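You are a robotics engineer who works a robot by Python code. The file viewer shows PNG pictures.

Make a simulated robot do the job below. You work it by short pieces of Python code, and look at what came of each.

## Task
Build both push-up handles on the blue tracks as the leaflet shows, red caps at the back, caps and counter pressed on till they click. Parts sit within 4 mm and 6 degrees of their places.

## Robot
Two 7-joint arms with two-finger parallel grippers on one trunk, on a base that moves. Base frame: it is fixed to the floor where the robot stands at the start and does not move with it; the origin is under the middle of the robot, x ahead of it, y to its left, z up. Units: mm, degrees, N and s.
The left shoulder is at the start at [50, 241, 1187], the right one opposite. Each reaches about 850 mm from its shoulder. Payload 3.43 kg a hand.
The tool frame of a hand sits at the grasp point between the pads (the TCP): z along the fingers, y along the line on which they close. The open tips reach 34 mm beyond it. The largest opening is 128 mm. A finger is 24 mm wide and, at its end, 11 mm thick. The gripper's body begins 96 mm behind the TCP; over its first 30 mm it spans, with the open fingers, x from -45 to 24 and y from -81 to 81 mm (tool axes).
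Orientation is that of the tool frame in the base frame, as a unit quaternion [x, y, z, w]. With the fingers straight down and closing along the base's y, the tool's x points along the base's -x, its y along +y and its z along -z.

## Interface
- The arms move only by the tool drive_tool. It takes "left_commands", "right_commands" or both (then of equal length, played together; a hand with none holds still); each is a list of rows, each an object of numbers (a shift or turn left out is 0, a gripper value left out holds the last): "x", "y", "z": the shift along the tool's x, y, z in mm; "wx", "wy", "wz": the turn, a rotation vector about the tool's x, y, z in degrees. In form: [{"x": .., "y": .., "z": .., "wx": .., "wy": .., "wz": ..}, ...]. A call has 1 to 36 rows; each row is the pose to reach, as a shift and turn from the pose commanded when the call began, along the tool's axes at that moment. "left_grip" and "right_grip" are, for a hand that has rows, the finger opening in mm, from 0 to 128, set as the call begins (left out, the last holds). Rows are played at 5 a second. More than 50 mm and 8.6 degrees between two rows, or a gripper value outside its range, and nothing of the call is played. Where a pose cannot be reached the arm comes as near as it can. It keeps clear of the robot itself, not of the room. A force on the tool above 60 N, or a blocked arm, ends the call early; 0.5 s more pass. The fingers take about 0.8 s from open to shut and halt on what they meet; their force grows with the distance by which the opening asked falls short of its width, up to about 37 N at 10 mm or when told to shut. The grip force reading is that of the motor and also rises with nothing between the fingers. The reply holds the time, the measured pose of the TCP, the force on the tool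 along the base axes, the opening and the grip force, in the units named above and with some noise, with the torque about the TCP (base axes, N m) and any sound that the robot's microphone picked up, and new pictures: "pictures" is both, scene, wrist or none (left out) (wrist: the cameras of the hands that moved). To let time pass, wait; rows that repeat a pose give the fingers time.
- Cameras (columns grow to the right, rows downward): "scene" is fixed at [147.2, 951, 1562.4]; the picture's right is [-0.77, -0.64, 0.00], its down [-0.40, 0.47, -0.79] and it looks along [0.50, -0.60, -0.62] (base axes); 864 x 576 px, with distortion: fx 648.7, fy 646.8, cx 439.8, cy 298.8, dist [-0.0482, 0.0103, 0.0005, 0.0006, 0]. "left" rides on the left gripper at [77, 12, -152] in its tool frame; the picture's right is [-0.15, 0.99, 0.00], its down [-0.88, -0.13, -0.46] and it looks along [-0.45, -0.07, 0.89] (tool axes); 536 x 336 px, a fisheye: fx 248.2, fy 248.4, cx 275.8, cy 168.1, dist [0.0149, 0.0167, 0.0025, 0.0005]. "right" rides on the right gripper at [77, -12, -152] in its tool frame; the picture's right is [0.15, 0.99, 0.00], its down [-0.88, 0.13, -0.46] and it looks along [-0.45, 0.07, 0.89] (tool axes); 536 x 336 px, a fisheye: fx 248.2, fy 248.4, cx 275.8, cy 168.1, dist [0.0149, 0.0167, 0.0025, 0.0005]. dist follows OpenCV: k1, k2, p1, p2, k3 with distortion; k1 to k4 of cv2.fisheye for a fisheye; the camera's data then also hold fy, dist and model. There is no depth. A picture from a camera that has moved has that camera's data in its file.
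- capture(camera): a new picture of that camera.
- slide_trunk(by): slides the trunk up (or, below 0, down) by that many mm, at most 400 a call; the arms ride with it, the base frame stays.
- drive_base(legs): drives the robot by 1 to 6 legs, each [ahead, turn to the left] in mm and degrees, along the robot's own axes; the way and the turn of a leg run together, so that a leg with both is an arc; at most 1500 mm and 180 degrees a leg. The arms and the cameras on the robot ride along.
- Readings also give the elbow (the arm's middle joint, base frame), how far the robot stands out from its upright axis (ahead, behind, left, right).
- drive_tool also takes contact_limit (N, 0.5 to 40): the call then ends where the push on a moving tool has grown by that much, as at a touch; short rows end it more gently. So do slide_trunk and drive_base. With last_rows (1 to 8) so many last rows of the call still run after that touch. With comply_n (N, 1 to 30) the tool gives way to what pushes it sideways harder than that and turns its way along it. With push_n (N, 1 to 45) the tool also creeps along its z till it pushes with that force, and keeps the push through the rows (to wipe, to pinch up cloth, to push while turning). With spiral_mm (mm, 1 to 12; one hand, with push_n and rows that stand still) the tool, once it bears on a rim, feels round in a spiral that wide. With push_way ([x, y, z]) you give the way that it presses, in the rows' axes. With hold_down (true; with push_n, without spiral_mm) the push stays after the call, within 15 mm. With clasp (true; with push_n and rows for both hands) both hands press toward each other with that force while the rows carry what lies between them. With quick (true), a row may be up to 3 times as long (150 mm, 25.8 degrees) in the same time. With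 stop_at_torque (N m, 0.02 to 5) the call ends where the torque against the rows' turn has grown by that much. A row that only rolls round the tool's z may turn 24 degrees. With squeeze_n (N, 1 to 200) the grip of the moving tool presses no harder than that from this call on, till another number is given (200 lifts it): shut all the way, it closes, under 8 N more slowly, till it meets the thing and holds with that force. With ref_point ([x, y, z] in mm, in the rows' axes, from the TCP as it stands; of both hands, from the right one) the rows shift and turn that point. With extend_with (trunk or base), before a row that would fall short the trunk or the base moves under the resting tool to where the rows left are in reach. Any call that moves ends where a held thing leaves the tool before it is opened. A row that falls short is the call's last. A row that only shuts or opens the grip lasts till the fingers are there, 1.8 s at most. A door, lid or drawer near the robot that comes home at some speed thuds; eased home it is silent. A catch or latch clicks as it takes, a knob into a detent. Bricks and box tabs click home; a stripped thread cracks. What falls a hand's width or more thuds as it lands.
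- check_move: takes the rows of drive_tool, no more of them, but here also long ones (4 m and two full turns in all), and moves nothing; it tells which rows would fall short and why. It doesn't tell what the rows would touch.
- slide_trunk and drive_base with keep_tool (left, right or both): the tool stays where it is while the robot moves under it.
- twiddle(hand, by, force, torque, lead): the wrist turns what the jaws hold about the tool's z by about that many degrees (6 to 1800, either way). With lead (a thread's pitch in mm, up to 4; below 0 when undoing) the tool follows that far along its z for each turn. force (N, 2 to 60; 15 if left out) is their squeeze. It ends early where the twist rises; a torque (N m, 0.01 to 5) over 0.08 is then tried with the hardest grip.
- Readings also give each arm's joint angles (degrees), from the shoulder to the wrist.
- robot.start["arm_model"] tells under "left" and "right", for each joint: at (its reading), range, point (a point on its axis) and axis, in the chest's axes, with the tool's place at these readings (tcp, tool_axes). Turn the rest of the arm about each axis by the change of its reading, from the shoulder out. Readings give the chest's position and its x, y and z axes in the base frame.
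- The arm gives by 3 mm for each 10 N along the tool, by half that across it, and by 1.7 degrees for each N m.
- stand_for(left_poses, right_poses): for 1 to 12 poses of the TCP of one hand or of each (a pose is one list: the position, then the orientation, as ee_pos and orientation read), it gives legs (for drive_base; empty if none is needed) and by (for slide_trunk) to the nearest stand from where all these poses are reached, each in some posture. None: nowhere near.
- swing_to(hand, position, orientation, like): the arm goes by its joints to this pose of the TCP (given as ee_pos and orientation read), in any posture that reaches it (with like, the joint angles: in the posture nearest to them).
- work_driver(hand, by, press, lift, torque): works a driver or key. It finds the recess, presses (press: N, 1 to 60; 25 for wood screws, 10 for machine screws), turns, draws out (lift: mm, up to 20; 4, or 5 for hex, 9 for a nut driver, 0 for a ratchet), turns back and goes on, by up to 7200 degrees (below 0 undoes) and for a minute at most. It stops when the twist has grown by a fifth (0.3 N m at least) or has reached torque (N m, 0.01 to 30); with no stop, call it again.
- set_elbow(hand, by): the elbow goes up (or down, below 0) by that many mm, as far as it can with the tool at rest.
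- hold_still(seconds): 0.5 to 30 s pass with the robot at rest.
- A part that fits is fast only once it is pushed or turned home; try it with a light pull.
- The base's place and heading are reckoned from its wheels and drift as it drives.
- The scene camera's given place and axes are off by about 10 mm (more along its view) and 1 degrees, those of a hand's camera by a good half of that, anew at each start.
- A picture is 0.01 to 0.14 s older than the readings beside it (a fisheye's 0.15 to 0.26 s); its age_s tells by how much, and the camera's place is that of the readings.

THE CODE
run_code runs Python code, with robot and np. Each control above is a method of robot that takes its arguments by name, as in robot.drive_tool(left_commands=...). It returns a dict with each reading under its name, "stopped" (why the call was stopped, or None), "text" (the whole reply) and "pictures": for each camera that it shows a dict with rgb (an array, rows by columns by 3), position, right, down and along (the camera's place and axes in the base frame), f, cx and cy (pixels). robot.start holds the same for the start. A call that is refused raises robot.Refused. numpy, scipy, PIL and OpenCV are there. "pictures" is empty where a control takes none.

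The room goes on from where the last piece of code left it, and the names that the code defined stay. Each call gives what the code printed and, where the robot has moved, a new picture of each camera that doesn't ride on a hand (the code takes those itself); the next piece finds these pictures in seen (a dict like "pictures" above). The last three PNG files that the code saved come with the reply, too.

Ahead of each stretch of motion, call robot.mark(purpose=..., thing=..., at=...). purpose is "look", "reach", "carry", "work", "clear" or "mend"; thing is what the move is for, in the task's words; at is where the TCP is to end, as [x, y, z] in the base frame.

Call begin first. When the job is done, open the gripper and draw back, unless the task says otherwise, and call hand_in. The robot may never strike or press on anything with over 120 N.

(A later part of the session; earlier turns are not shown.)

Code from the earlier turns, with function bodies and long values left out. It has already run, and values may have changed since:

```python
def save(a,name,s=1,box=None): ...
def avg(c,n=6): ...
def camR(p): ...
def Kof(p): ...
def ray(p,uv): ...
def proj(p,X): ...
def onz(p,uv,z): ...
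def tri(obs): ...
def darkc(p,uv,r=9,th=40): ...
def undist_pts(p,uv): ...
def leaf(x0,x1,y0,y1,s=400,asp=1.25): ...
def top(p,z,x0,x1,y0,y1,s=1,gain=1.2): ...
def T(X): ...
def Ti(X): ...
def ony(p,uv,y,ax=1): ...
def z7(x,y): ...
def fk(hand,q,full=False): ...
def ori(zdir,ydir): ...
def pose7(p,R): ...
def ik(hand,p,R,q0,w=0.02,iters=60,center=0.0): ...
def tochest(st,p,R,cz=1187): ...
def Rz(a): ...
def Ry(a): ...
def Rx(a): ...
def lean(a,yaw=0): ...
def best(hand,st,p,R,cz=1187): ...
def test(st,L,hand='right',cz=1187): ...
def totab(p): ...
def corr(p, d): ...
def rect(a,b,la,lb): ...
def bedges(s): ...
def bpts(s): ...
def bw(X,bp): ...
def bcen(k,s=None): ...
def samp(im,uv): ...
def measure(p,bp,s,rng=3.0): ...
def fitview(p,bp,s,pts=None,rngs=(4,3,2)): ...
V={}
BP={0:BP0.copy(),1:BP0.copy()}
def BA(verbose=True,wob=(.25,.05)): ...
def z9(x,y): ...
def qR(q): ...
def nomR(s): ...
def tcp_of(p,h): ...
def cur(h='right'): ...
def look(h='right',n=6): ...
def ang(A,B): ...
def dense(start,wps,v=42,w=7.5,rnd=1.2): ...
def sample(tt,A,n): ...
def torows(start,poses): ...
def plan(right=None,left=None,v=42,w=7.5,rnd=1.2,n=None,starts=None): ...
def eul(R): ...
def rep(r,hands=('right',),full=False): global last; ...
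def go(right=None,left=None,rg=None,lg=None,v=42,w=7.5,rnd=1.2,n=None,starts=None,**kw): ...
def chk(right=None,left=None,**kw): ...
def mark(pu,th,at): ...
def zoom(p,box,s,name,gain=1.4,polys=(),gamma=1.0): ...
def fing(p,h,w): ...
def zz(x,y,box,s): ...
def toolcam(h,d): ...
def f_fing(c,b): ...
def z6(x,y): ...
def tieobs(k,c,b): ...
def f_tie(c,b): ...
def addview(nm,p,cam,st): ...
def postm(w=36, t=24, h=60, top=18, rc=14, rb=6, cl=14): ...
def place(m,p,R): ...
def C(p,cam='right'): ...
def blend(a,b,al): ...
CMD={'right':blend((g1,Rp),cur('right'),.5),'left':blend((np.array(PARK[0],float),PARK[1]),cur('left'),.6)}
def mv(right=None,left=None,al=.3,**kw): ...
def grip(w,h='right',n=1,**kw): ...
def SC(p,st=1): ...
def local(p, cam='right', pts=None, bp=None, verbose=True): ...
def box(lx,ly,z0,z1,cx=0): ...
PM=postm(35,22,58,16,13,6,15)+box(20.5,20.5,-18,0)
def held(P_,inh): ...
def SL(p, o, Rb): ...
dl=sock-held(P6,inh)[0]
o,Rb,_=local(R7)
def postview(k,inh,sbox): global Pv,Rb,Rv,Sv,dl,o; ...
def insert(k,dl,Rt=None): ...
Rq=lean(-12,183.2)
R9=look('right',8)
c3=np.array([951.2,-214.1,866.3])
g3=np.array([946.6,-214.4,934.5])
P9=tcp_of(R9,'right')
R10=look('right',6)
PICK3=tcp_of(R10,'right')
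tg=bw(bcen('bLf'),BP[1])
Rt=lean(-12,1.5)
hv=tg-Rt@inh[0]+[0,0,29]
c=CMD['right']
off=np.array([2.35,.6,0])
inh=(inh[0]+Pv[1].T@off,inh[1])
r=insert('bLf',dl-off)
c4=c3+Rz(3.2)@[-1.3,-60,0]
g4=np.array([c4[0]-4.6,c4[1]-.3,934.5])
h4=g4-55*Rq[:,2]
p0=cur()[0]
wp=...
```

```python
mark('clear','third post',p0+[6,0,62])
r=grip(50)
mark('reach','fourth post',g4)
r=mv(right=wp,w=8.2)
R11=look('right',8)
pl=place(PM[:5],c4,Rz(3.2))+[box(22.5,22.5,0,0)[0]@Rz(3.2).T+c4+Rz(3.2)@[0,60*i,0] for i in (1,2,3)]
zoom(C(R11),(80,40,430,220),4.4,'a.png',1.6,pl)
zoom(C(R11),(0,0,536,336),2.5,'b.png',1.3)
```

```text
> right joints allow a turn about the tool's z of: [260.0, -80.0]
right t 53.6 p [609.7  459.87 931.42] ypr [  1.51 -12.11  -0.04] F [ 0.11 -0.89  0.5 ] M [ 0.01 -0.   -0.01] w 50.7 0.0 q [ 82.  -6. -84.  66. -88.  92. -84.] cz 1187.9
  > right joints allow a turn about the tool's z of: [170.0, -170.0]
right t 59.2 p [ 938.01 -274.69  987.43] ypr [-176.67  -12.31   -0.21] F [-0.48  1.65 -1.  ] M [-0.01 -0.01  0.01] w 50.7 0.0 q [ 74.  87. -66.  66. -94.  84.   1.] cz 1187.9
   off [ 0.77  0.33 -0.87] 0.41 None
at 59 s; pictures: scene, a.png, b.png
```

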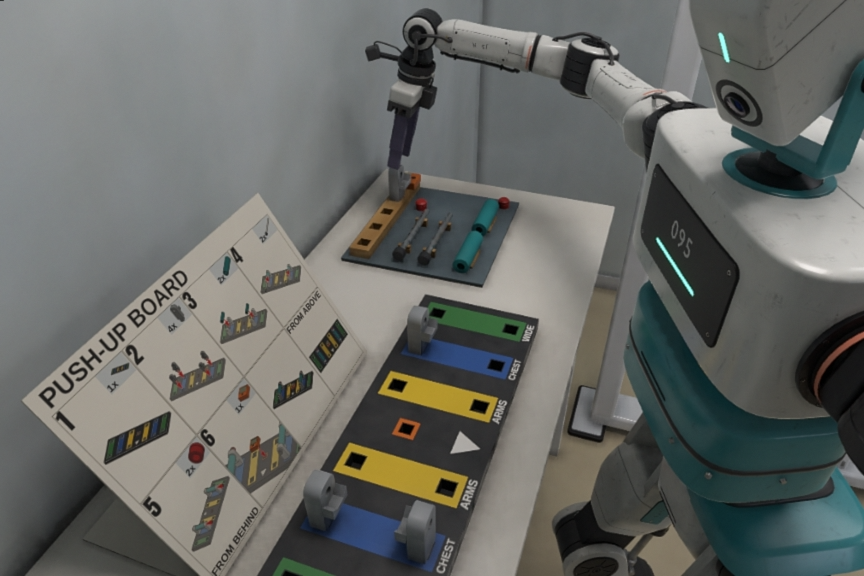

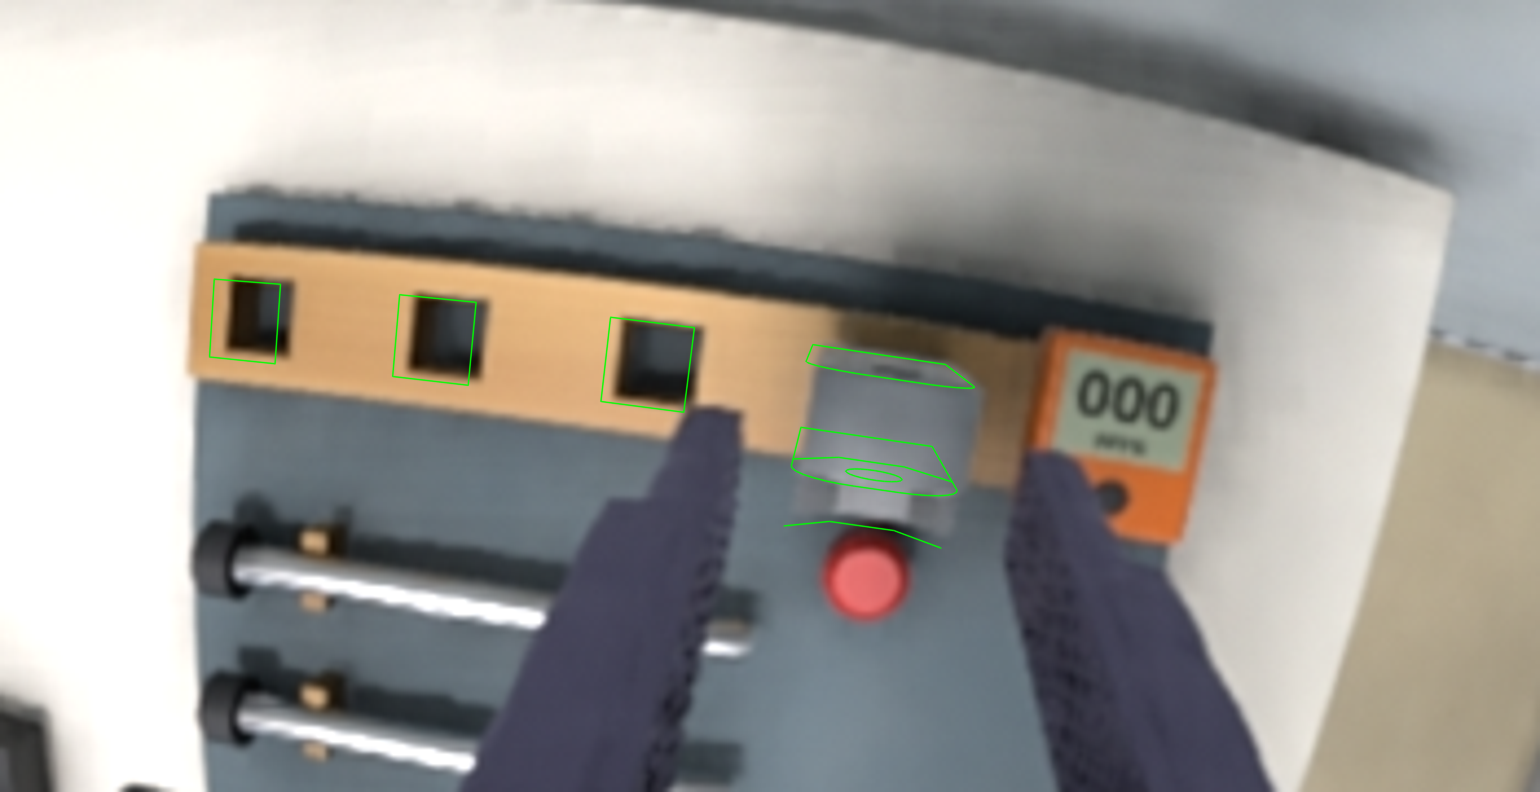

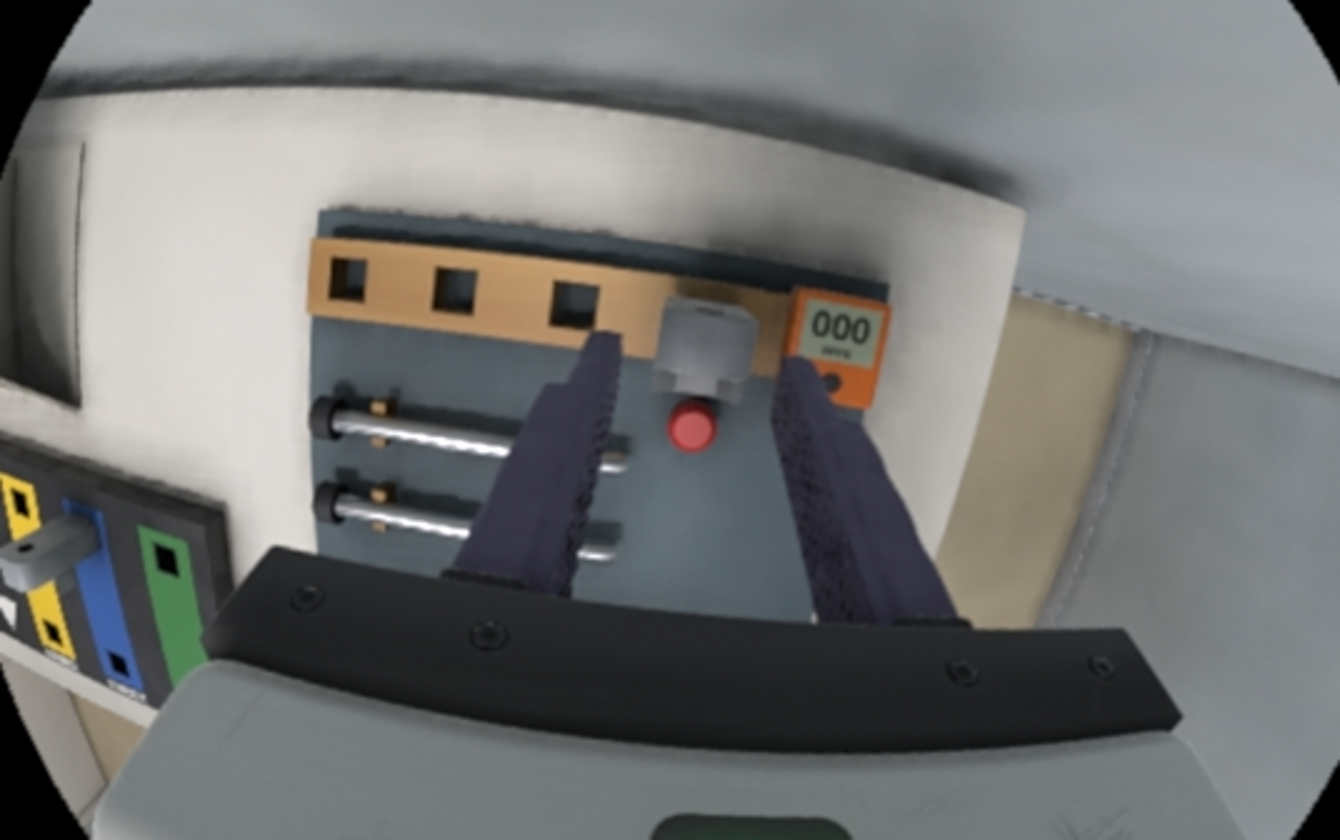

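```python
g4=g4+[.6,-1.8,0]
r=mv(right=[(CMD['right'][0]+(g4-tcp_of(R11,'right')[0]),Rq)],v=22)
r=grip(0)
assert 33<r['right_width']<38
tg=bw(bcen('bRf'),np.array([671.5,299.5,862.5,1.5])); Rt=lean(-12,1.5); hv=tg-Rt@inh[0]+[0,0,29]
mark('carry','fourth post to the front socket of the right blue track',tg-Rt@inh[0])
c=CMD['right']
r=mv(right=[(c[0]+[0,0,26],c[1])],v=11)
assert np.linalg.norm(r['right_contact_force'])<5
wp=[(c[0]+[-12,12,62],lean(-12,-172)),([830,-140,1015],lean(-12,-115)),([680,30,1010],lean(-12,-45)),(hv+[3,-20,25],lean(-12,-2)),(hv,Rt)]
a=plan(right=wp,w=8.2); t=robot.check_move(**a)['text']; print(t); assert t.startswith('every')
r=mv(right=wp,w=8.2)
postview('bRf',inh,(455,295,535,385))
zoom(C(Rv),(0,0,536,336),2.5,'c.png',1.3)
R12=Rv
```

```text
> right joints allow a turn about the tool's z of: [170.0, -170.0]
right t 60.5 p [ 949.42 -275.53  935.26] ypr [-176.6   -12.3    -0.07] F [ 1.11  0.14 -0.3 ] M [-0.03 -0.01  0.  ] w 50.7 0.1 q [ 68.  84. -69.  62. -91.  76.  -0.] cz 1187.9
   off [0.71 0.88 0.16] 0.38 None
  > right joints allow a turn about the tool's z of: [170.0, -170.0]
right t 61.5 p [ 949.5  -275.23  936.32] ypr [-176.6   -11.87    0.05] F [ 0.53 -0.29  0.5 ] M [ 0.02 -0.03  0.  ] w 35.3 37.4 q [ 68.  84. -69.  62. -92.  76.  -1.] cz 1187.9
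  > right joints allow a turn about the tool's z of: [170.0, -170.0]
right t 62.6 p [ 950.04 -277.12  961.92] ypr [-176.51  -11.9     0.17] F [-0.45 -0.37 -0.2 ] M [-0.    0.05  0.01] w 35.3 36.8 q [ 71.  84. -67.  62. -94.  81.  -0.] cz 1187.9
   off [ 1.11 -0.97  0.77] 0.33 None
every row is in reach
  > right joints allow a turn about the tool's z of: [250.0, -90.0]
right t 68.1 p [616.34 139.4  959.39] ypr [  1.34 -12.    -0.11] F [-0.47  0.17 -0.5 ] M [ 0.01 -0.01 -0.01] w 35.3 36.6 q [ 75.  54. -72. 131. -81.  98. -79.] cz 1184.8
   off [ 0.89  1.36 -0.31] 0.17 None
local board [670.85 301.36 863.79] [ 1.46 -0.12  0.26] 126 0.10
to go [ -1.64   0.66 -28.26] post vs board [-179.86   -0.24    0.08]
at 68 s; pictures: scene, a.png, b.png, c.png
```

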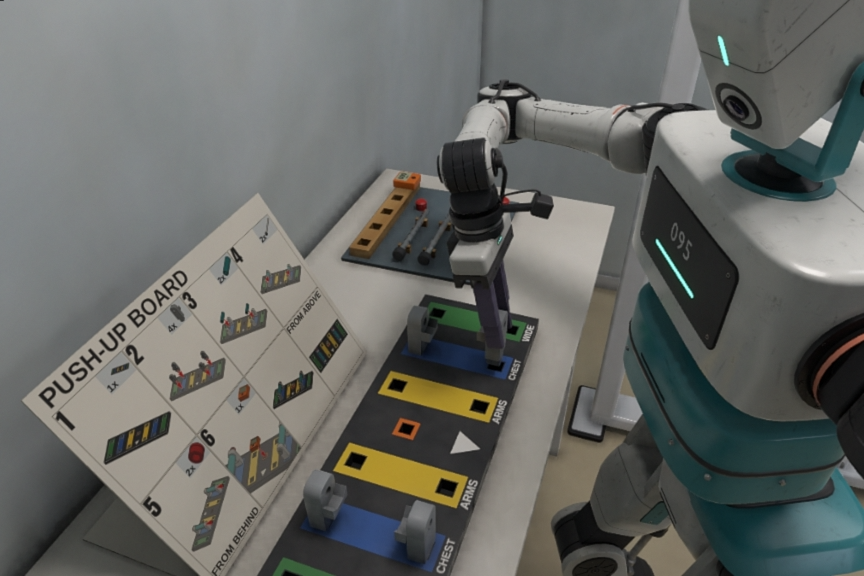

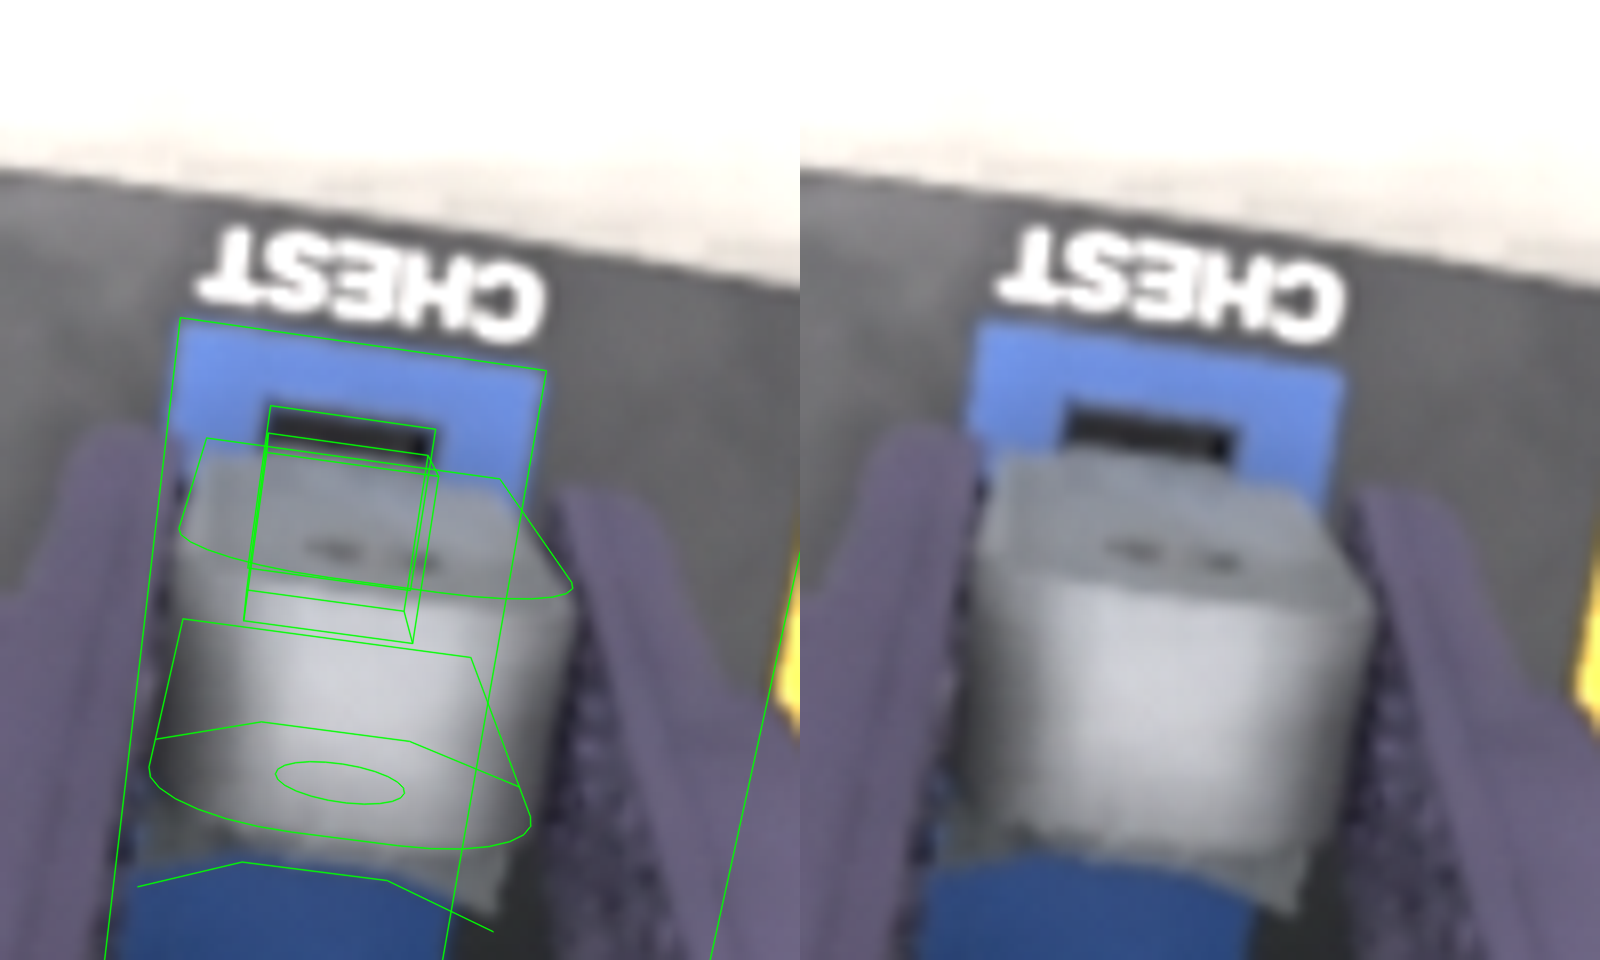

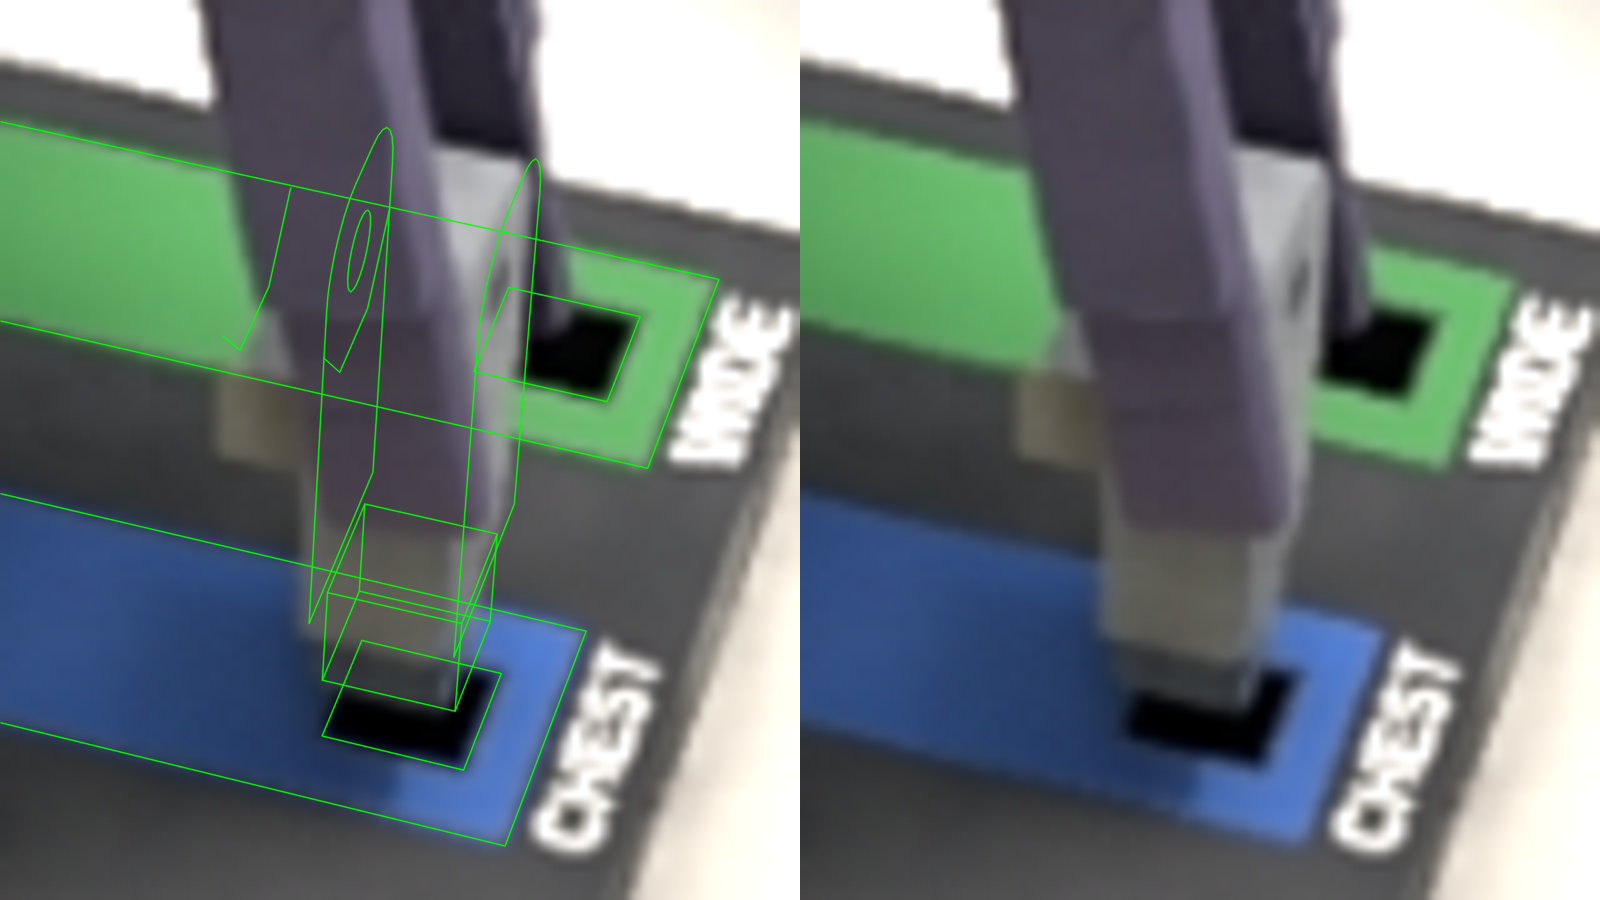

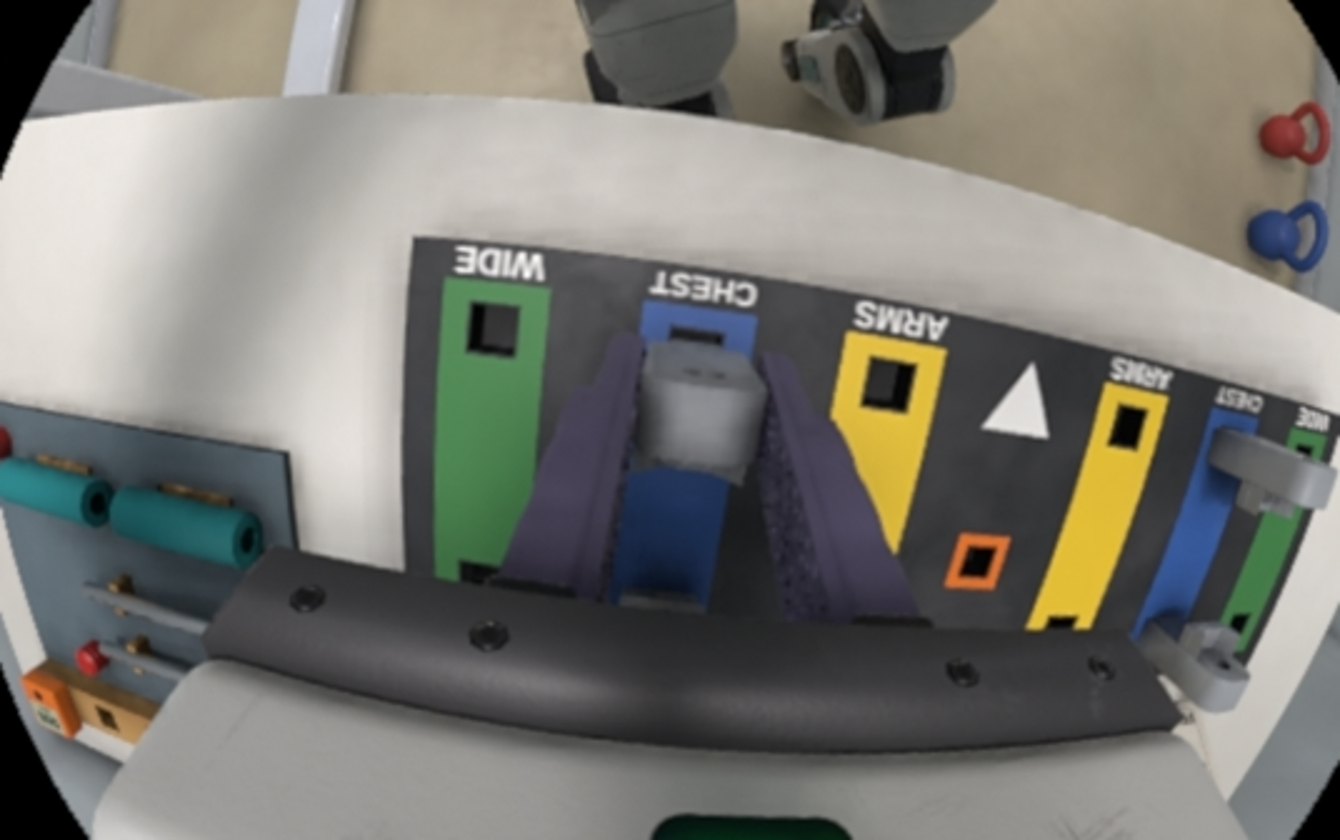

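```python
off=np.array([1.4,.1,0]); inh=(inh[0]+Pv[1].T@off,inh[1])
o12,Rb12=o,Rb
r=insert('bRf',dl-off)
def cyl(r,x0,x1,n=24,lines=()):
    c=np.linspace(0,2*np.pi,n); o=[np.c_[np.full(n,x),r*np.cos(c),r*np.sin(c)] for x in (x0,x1)]
    return o+[np.c_[np.linspace(x0,x1,10),np.full(10,r*np.cos(a)),np.full(10,r*np.sin(a))] for a in np.radians(lines)]
def cylv(p,c,ax,r,x0,x1,rb=None):
    ax=np.asarray(ax,float); ax=ax/np.linalg.norm(ax); w=p['position']-c; w=w-ax*(w@ax); dd=np.linalg.norm(w); w/=dd
    R=np.c_[ax,w,np.cross(ax,w)]; a=np.degrees(np.arccos(min(1,r/dd)))
    return place(cyl(r,x0,x1,lines=(a,-a))+(cyl(rb,x0,x1) if rb else []),np.asarray(c,float),R)
ty=Rz(3.2)@[0,1,0]
G1=np.array([747.5,-138,861.5]); G2=G1-130*ty
p=C(R12); a=zoom(p,(0,160,130,250),8,None,1.6,cylv(p,G1,ty,16.5,-50,50)+cylv(p,G2,ty,16.5,-50,50))
p=SL(V['S0']['p'],o12,Rb12); b=zoom(p,(440,190,520,280),8,None,1.6,cylv(p,G1,ty,16.5,-50,50)+cylv(p,G2,ty,16.5,-50,50))
save(np.hstack([a,b]),'b.png')
```

```text
> right joints allow a turn about the tool's z of: [250.0, -90.0]
  > stopped in row 11 (right hand): the force on the tool changed by as much as was asked; the commanded pose now lies on the row's line, as far along as the tool got
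right t 70.8 p [612.15 140.44 932.58] ypr [  1.15 -11.87  -0.16] F [ 0.54 -1.46  1.6 ] M [-0.01 -0.01  0.  ] w 35.3 36.6 q [ 71.  54. -74. 131. -86.  96. -80.] cz 1184.7
   off [-0.53  1.43  7.23] 0.33 stopped in row 11 (right hand): the force on the tool changed by as much as was asked; the commanded pose now lies on the row's line, as far along as the tool got
local board [669.94 301.33 863.69] [ 1.43 -0.22  0.09] 112 0.11
foot-socket [0.   0.43 1.17]
at 71 s; pictures: scene, a.png, b.png
```

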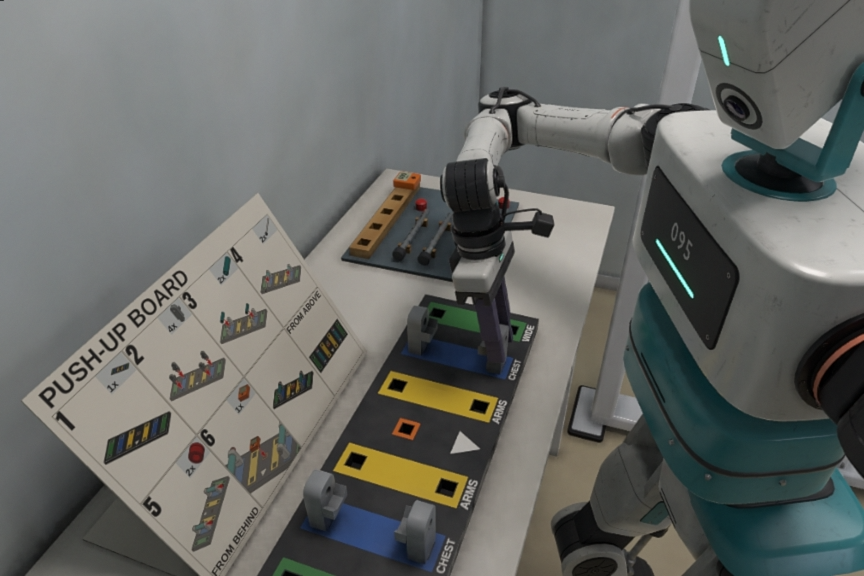

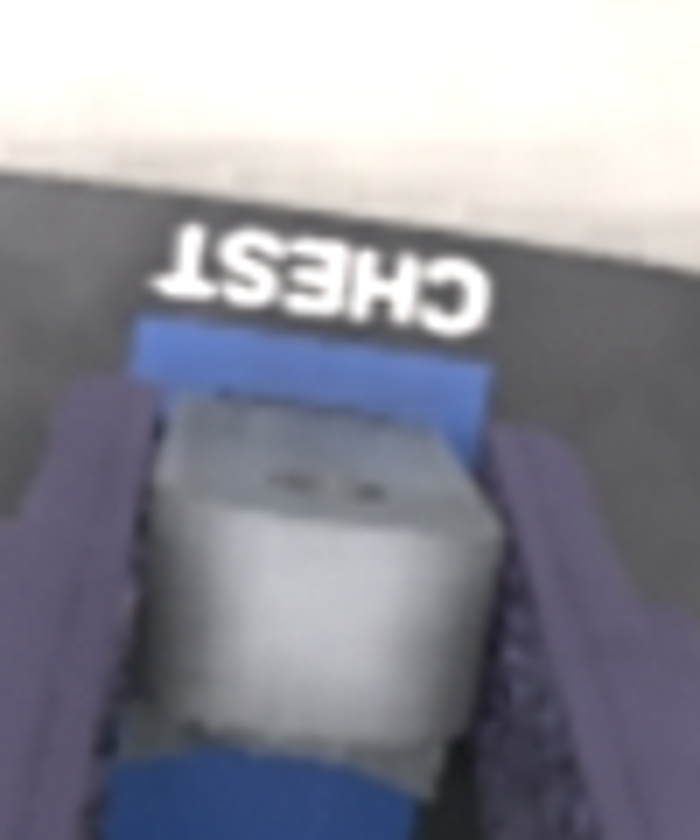

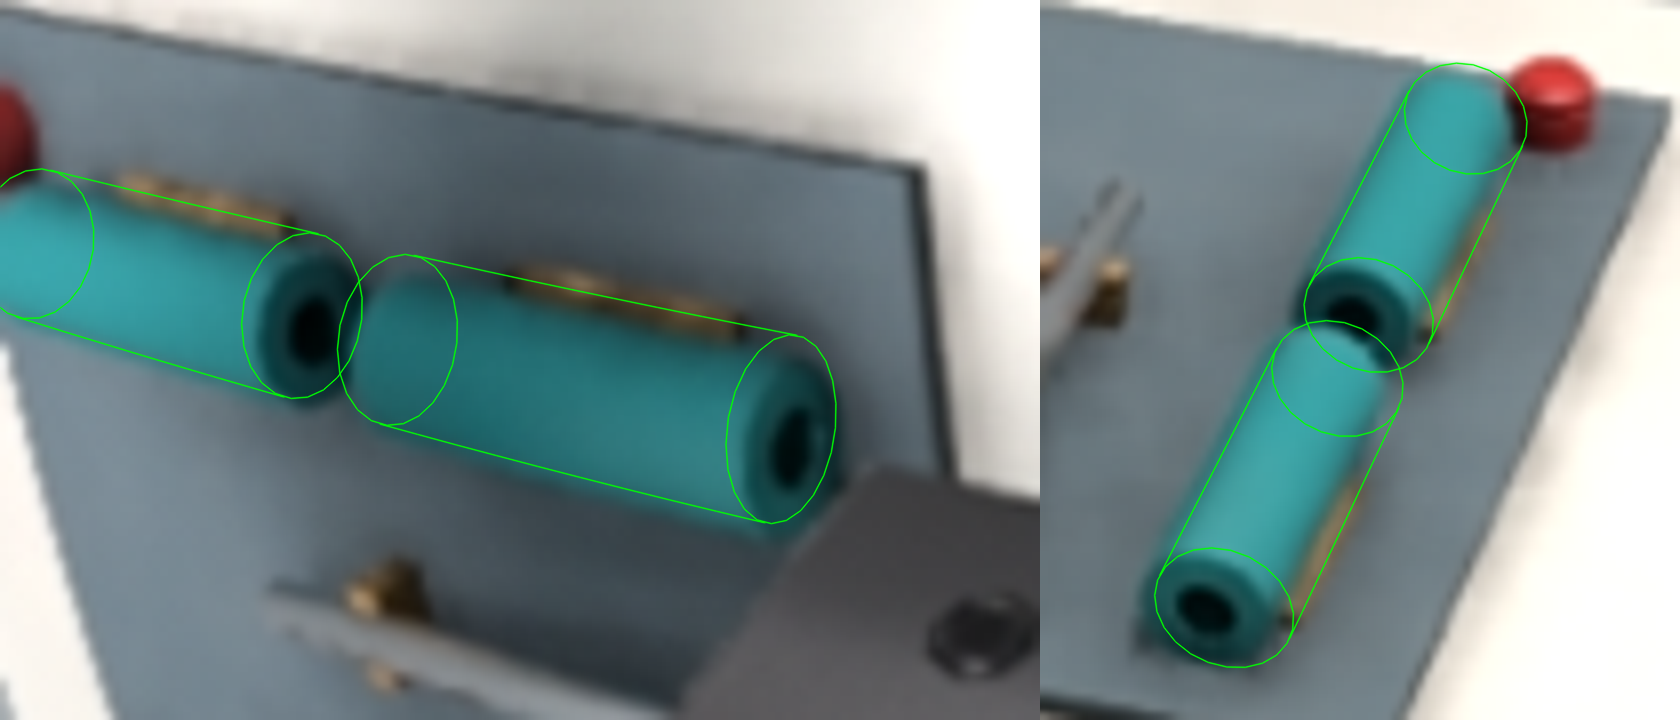

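```python
G1=np.array([751,-137,861.5]); Rg=lean(0,3.2-90); gg=G1+[0,0,26.5]
p0=cur()[0]
wp=[(p0+[6,0,62],lean(-12,1.5)),([680,10,1000],lean(-6,-42)),(gg+[0,8,70],Rg),(gg+[0,0,45],Rg)]
def ok(**kw):
    t=robot.check_move(**plan(**kw))['text']; print(t); assert t.startswith('every')
ok(right=wp,w=8.2)
mark('clear','fourth post',p0+[6,0,62])
r=grip(52)
mark('reach','first grip',gg)
r=mv(right=wp,w=8.2)
R13=look('right',8); p=C(R13)
zoom(p,(0,0,536,336),2.8,'a.png',1.4,cylv(p,G1,ty,16,-50,50)+cylv(p,G1-130*ty,ty,16,-50,50))
```

```text
every row is in reach
  > right joints allow a turn about the tool's z of: [250.0, -90.0]
right t 71.5 p [612.06 140.58 932.57] ypr [  1.16 -11.87  -0.16] F [-0.24  0.83  1.  ] M [-0.05  0.02 -0.04] w 51.6 0.0 q [ 71.  54. -74. 131. -86.  96. -80.] cz 1184.8
  > right joints allow a turn about the tool's z of: [220.0, -120.0]
right t 74.9 p [ 752.25 -137.57  931.95] ypr [-86.38  -0.2   -0.4 ] F [0.35 0.09 1.3 ] M [-0.01  0.    0.02] w 51.6 0.0 q [ 68. 103. -76. 117. -88.  82. -53.] cz 1186.4
   off [ 1.25 -0.57 -1.05] 0.61 None
at 75 s; pictures: scene, a.png
```

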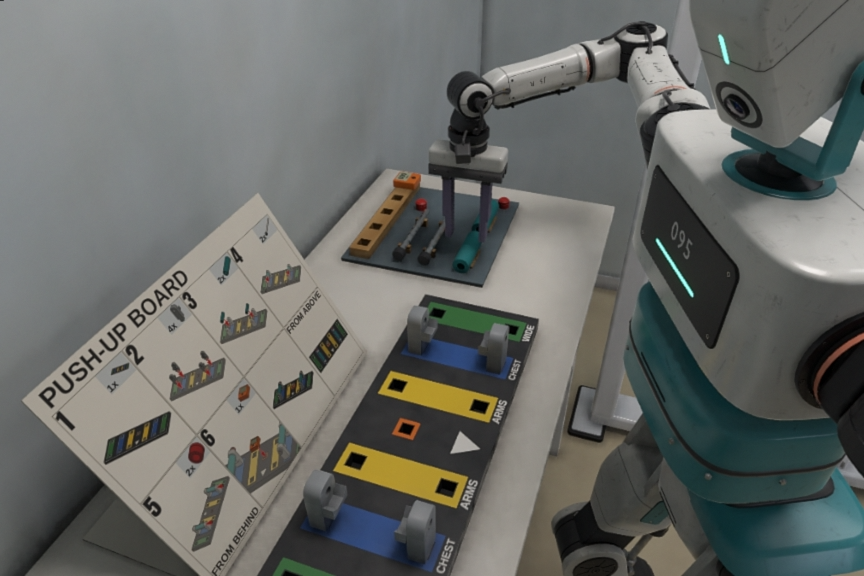

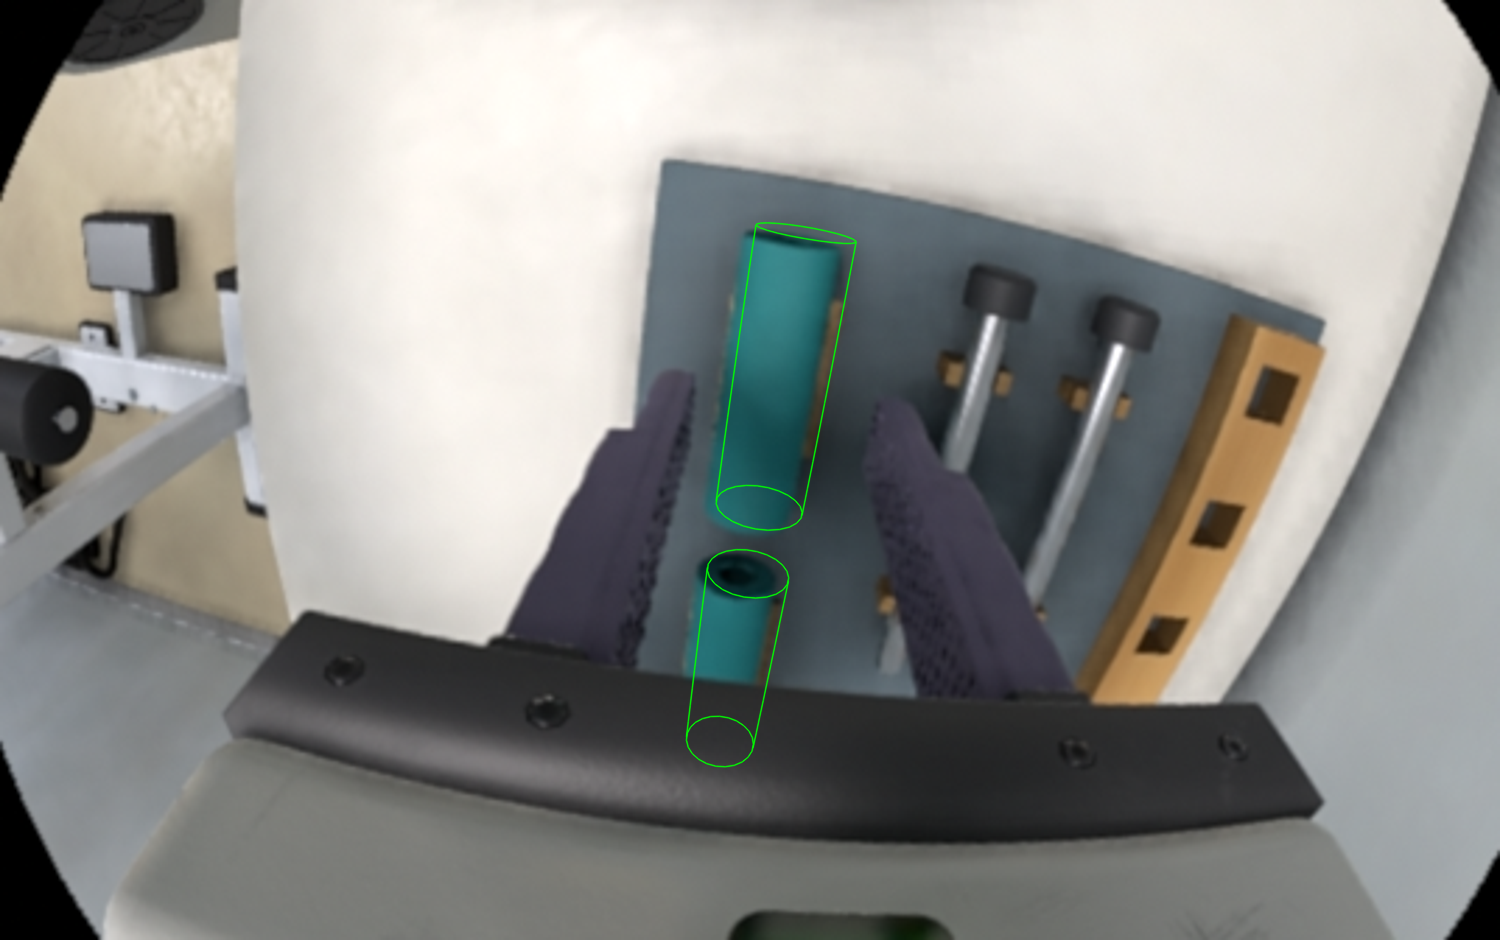

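```python
G1=np.array([746.8,-138.6,861.5]); gg=G1+[0,0,26.5]
a=zoom(p,(220,60,330,230),6,None,1.6,cylv(p,G1,ty,15.7,-49.5,49.5))
r=mv(right=[(CMD['right'][0]+(gg-tcp_of(R13,'right')[0]),Rg)],v=18)
assert np.linalg.norm(r['right_contact_force'])<4
r=grip(0)
R14=look('right',8); p=C(R14); P14=tcp_of(R14,'right')
b=zoom(p,(220,60,330,230),6,None,1.6,cylv(p,P14[0]+P14[1]@[0,0,26.5],P14[1][:,0],15.7,-49.5,49.5))
c=zoom(p,(220,60,330,230),6,None,1.9)
save(np.hstack([a,b,c]),'a.png')
```

```text
> right joints allow a turn about the tool's z of: [220.0, -120.0]
right t 76.3 p [ 746.32 -137.74  888.16] ypr [-86.89  -0.33   0.01] F [ 0.26  0.12 -0.2 ] M [ 0.03  0.01 -0.04] w 51.6 0.1 q [ 64. 103. -81. 118. -92.  73. -52.] cz 1186.4
   off [ 0.4   0.46 -0.57] 0.34 None
  > right joints allow a turn about the tool's z of: [220.0, -120.0]
right t 77.2 p [ 748.55 -137.35  887.77] ypr [-86.93  -0.23  -0.11] F [1.71 0.35 0.7 ] M [ 0.01 -0.03 -0.02] w 30.5 37.1 q [ 64. 102. -81. 117. -92.  74. -52.] cz 1186.4
at 77 s; pictures: scene, a.png
```

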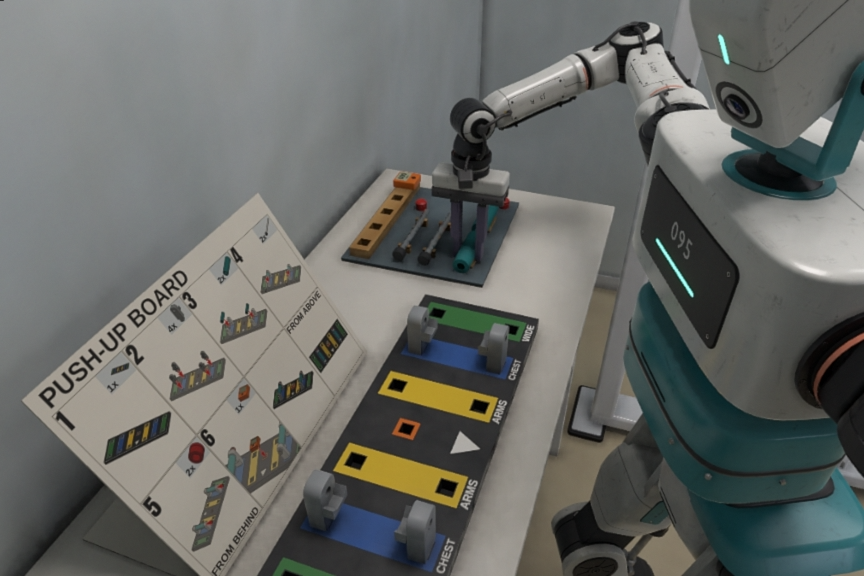

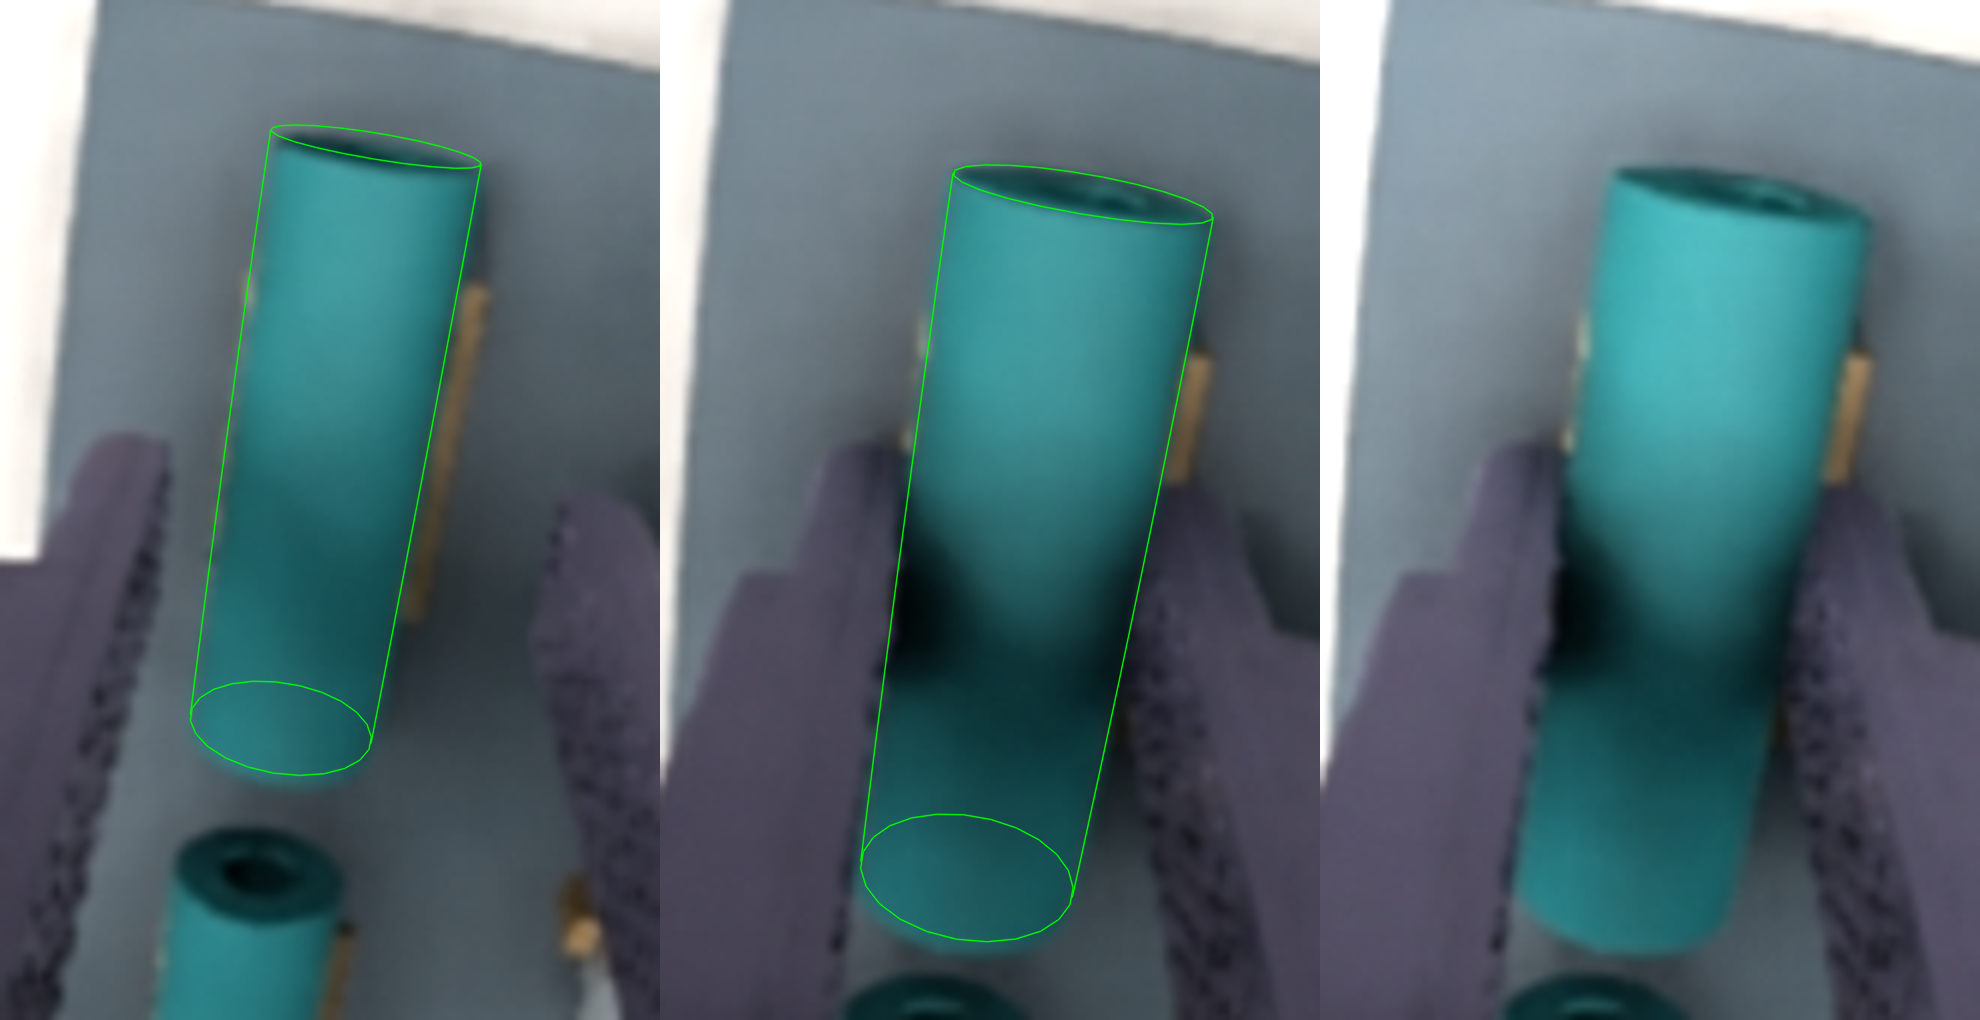

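```python
gin=np.array([-1.2,0,26.5]); Rt=lean(0,1.5)
tg=bw([0,160,58],BP[1]); hv=tg-Rt@gin+[0,0,37]
c=CMD['right']
wp=[(c[0]+[0,0,45],c[1]),([725,0,1012],lean(0,-60)),(hv+[0,-70,28],lean(0,-3)),(hv,Rt)]
ok(right=wp)
mark('carry','first grip onto the left posts',tg-Rt@gin)
r=mv(right=wp)
def posts(o,Rb,side):
    return place(PM[:5],o+Rb@[62.5,160*side,0],Rb)+place(PM[:5],o+Rb@[-62.5,160*side,0],Rb@Rz(180))
def gripview(side,sbox):
    global Rv,Sv,o,Rb,Pv,dl
    Rv=look('right',8); Sv=totab(avg('scene',8)); o,Rb,_=local(Rv); Pv=tcp_of(Rv,'right')
    g=Pv[0]+Pv[1]@gin; dl=o+Rb@[0,160*side,58]-g; print('to go',dl,Rb.T@Pv[1][:,0]*57.3)
    p=C(Rv); save(np.hstack([zoom(p,(225,55,335,245),6,None,1.9,posts(o,Rb,side)+cylv(p,g,Pv[1][:,0],15.7,-50.5,50.5)),zoom(p,(225,55,335,245),6,None,1.9)]),'a.png')
    p=SL(Sv,o,Rb); save(np.vstack([zoom(p,sbox,7,None,1.7,posts(o,Rb,side)+cylv(p,g,Pv[1][:,0],15.7,-50.5,50.5)),zoom(p,sbox,7,None,1.7)]),'b.png')
gripview(1,(290,445,450,545))
```

```text
every row is in reach
  > right joints allow a turn about the tool's z of: [260.0, -80.0]
right t 81.3 p [669.01 459.47 983.65] ypr [ 1.58  0.12 -0.08] F [-0.75  0.27 -0.7 ] M [ 0.02 -0.05 -0.04] w 30.5 37.5 q [ 90.  -6. -83.  64. -94.  97. -86.] cz 1186.2
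   off [-0.1   0.06 -1.05] 0.17 None
local board [675.2  301.21 861.99] [ 1.55 -0.18  0.25] 144 0.09
to go [  0.44   1.43 -36.48] [-57.3   -0.04   0.06]
at 81 s; pictures: scene, a.png, b.png
```

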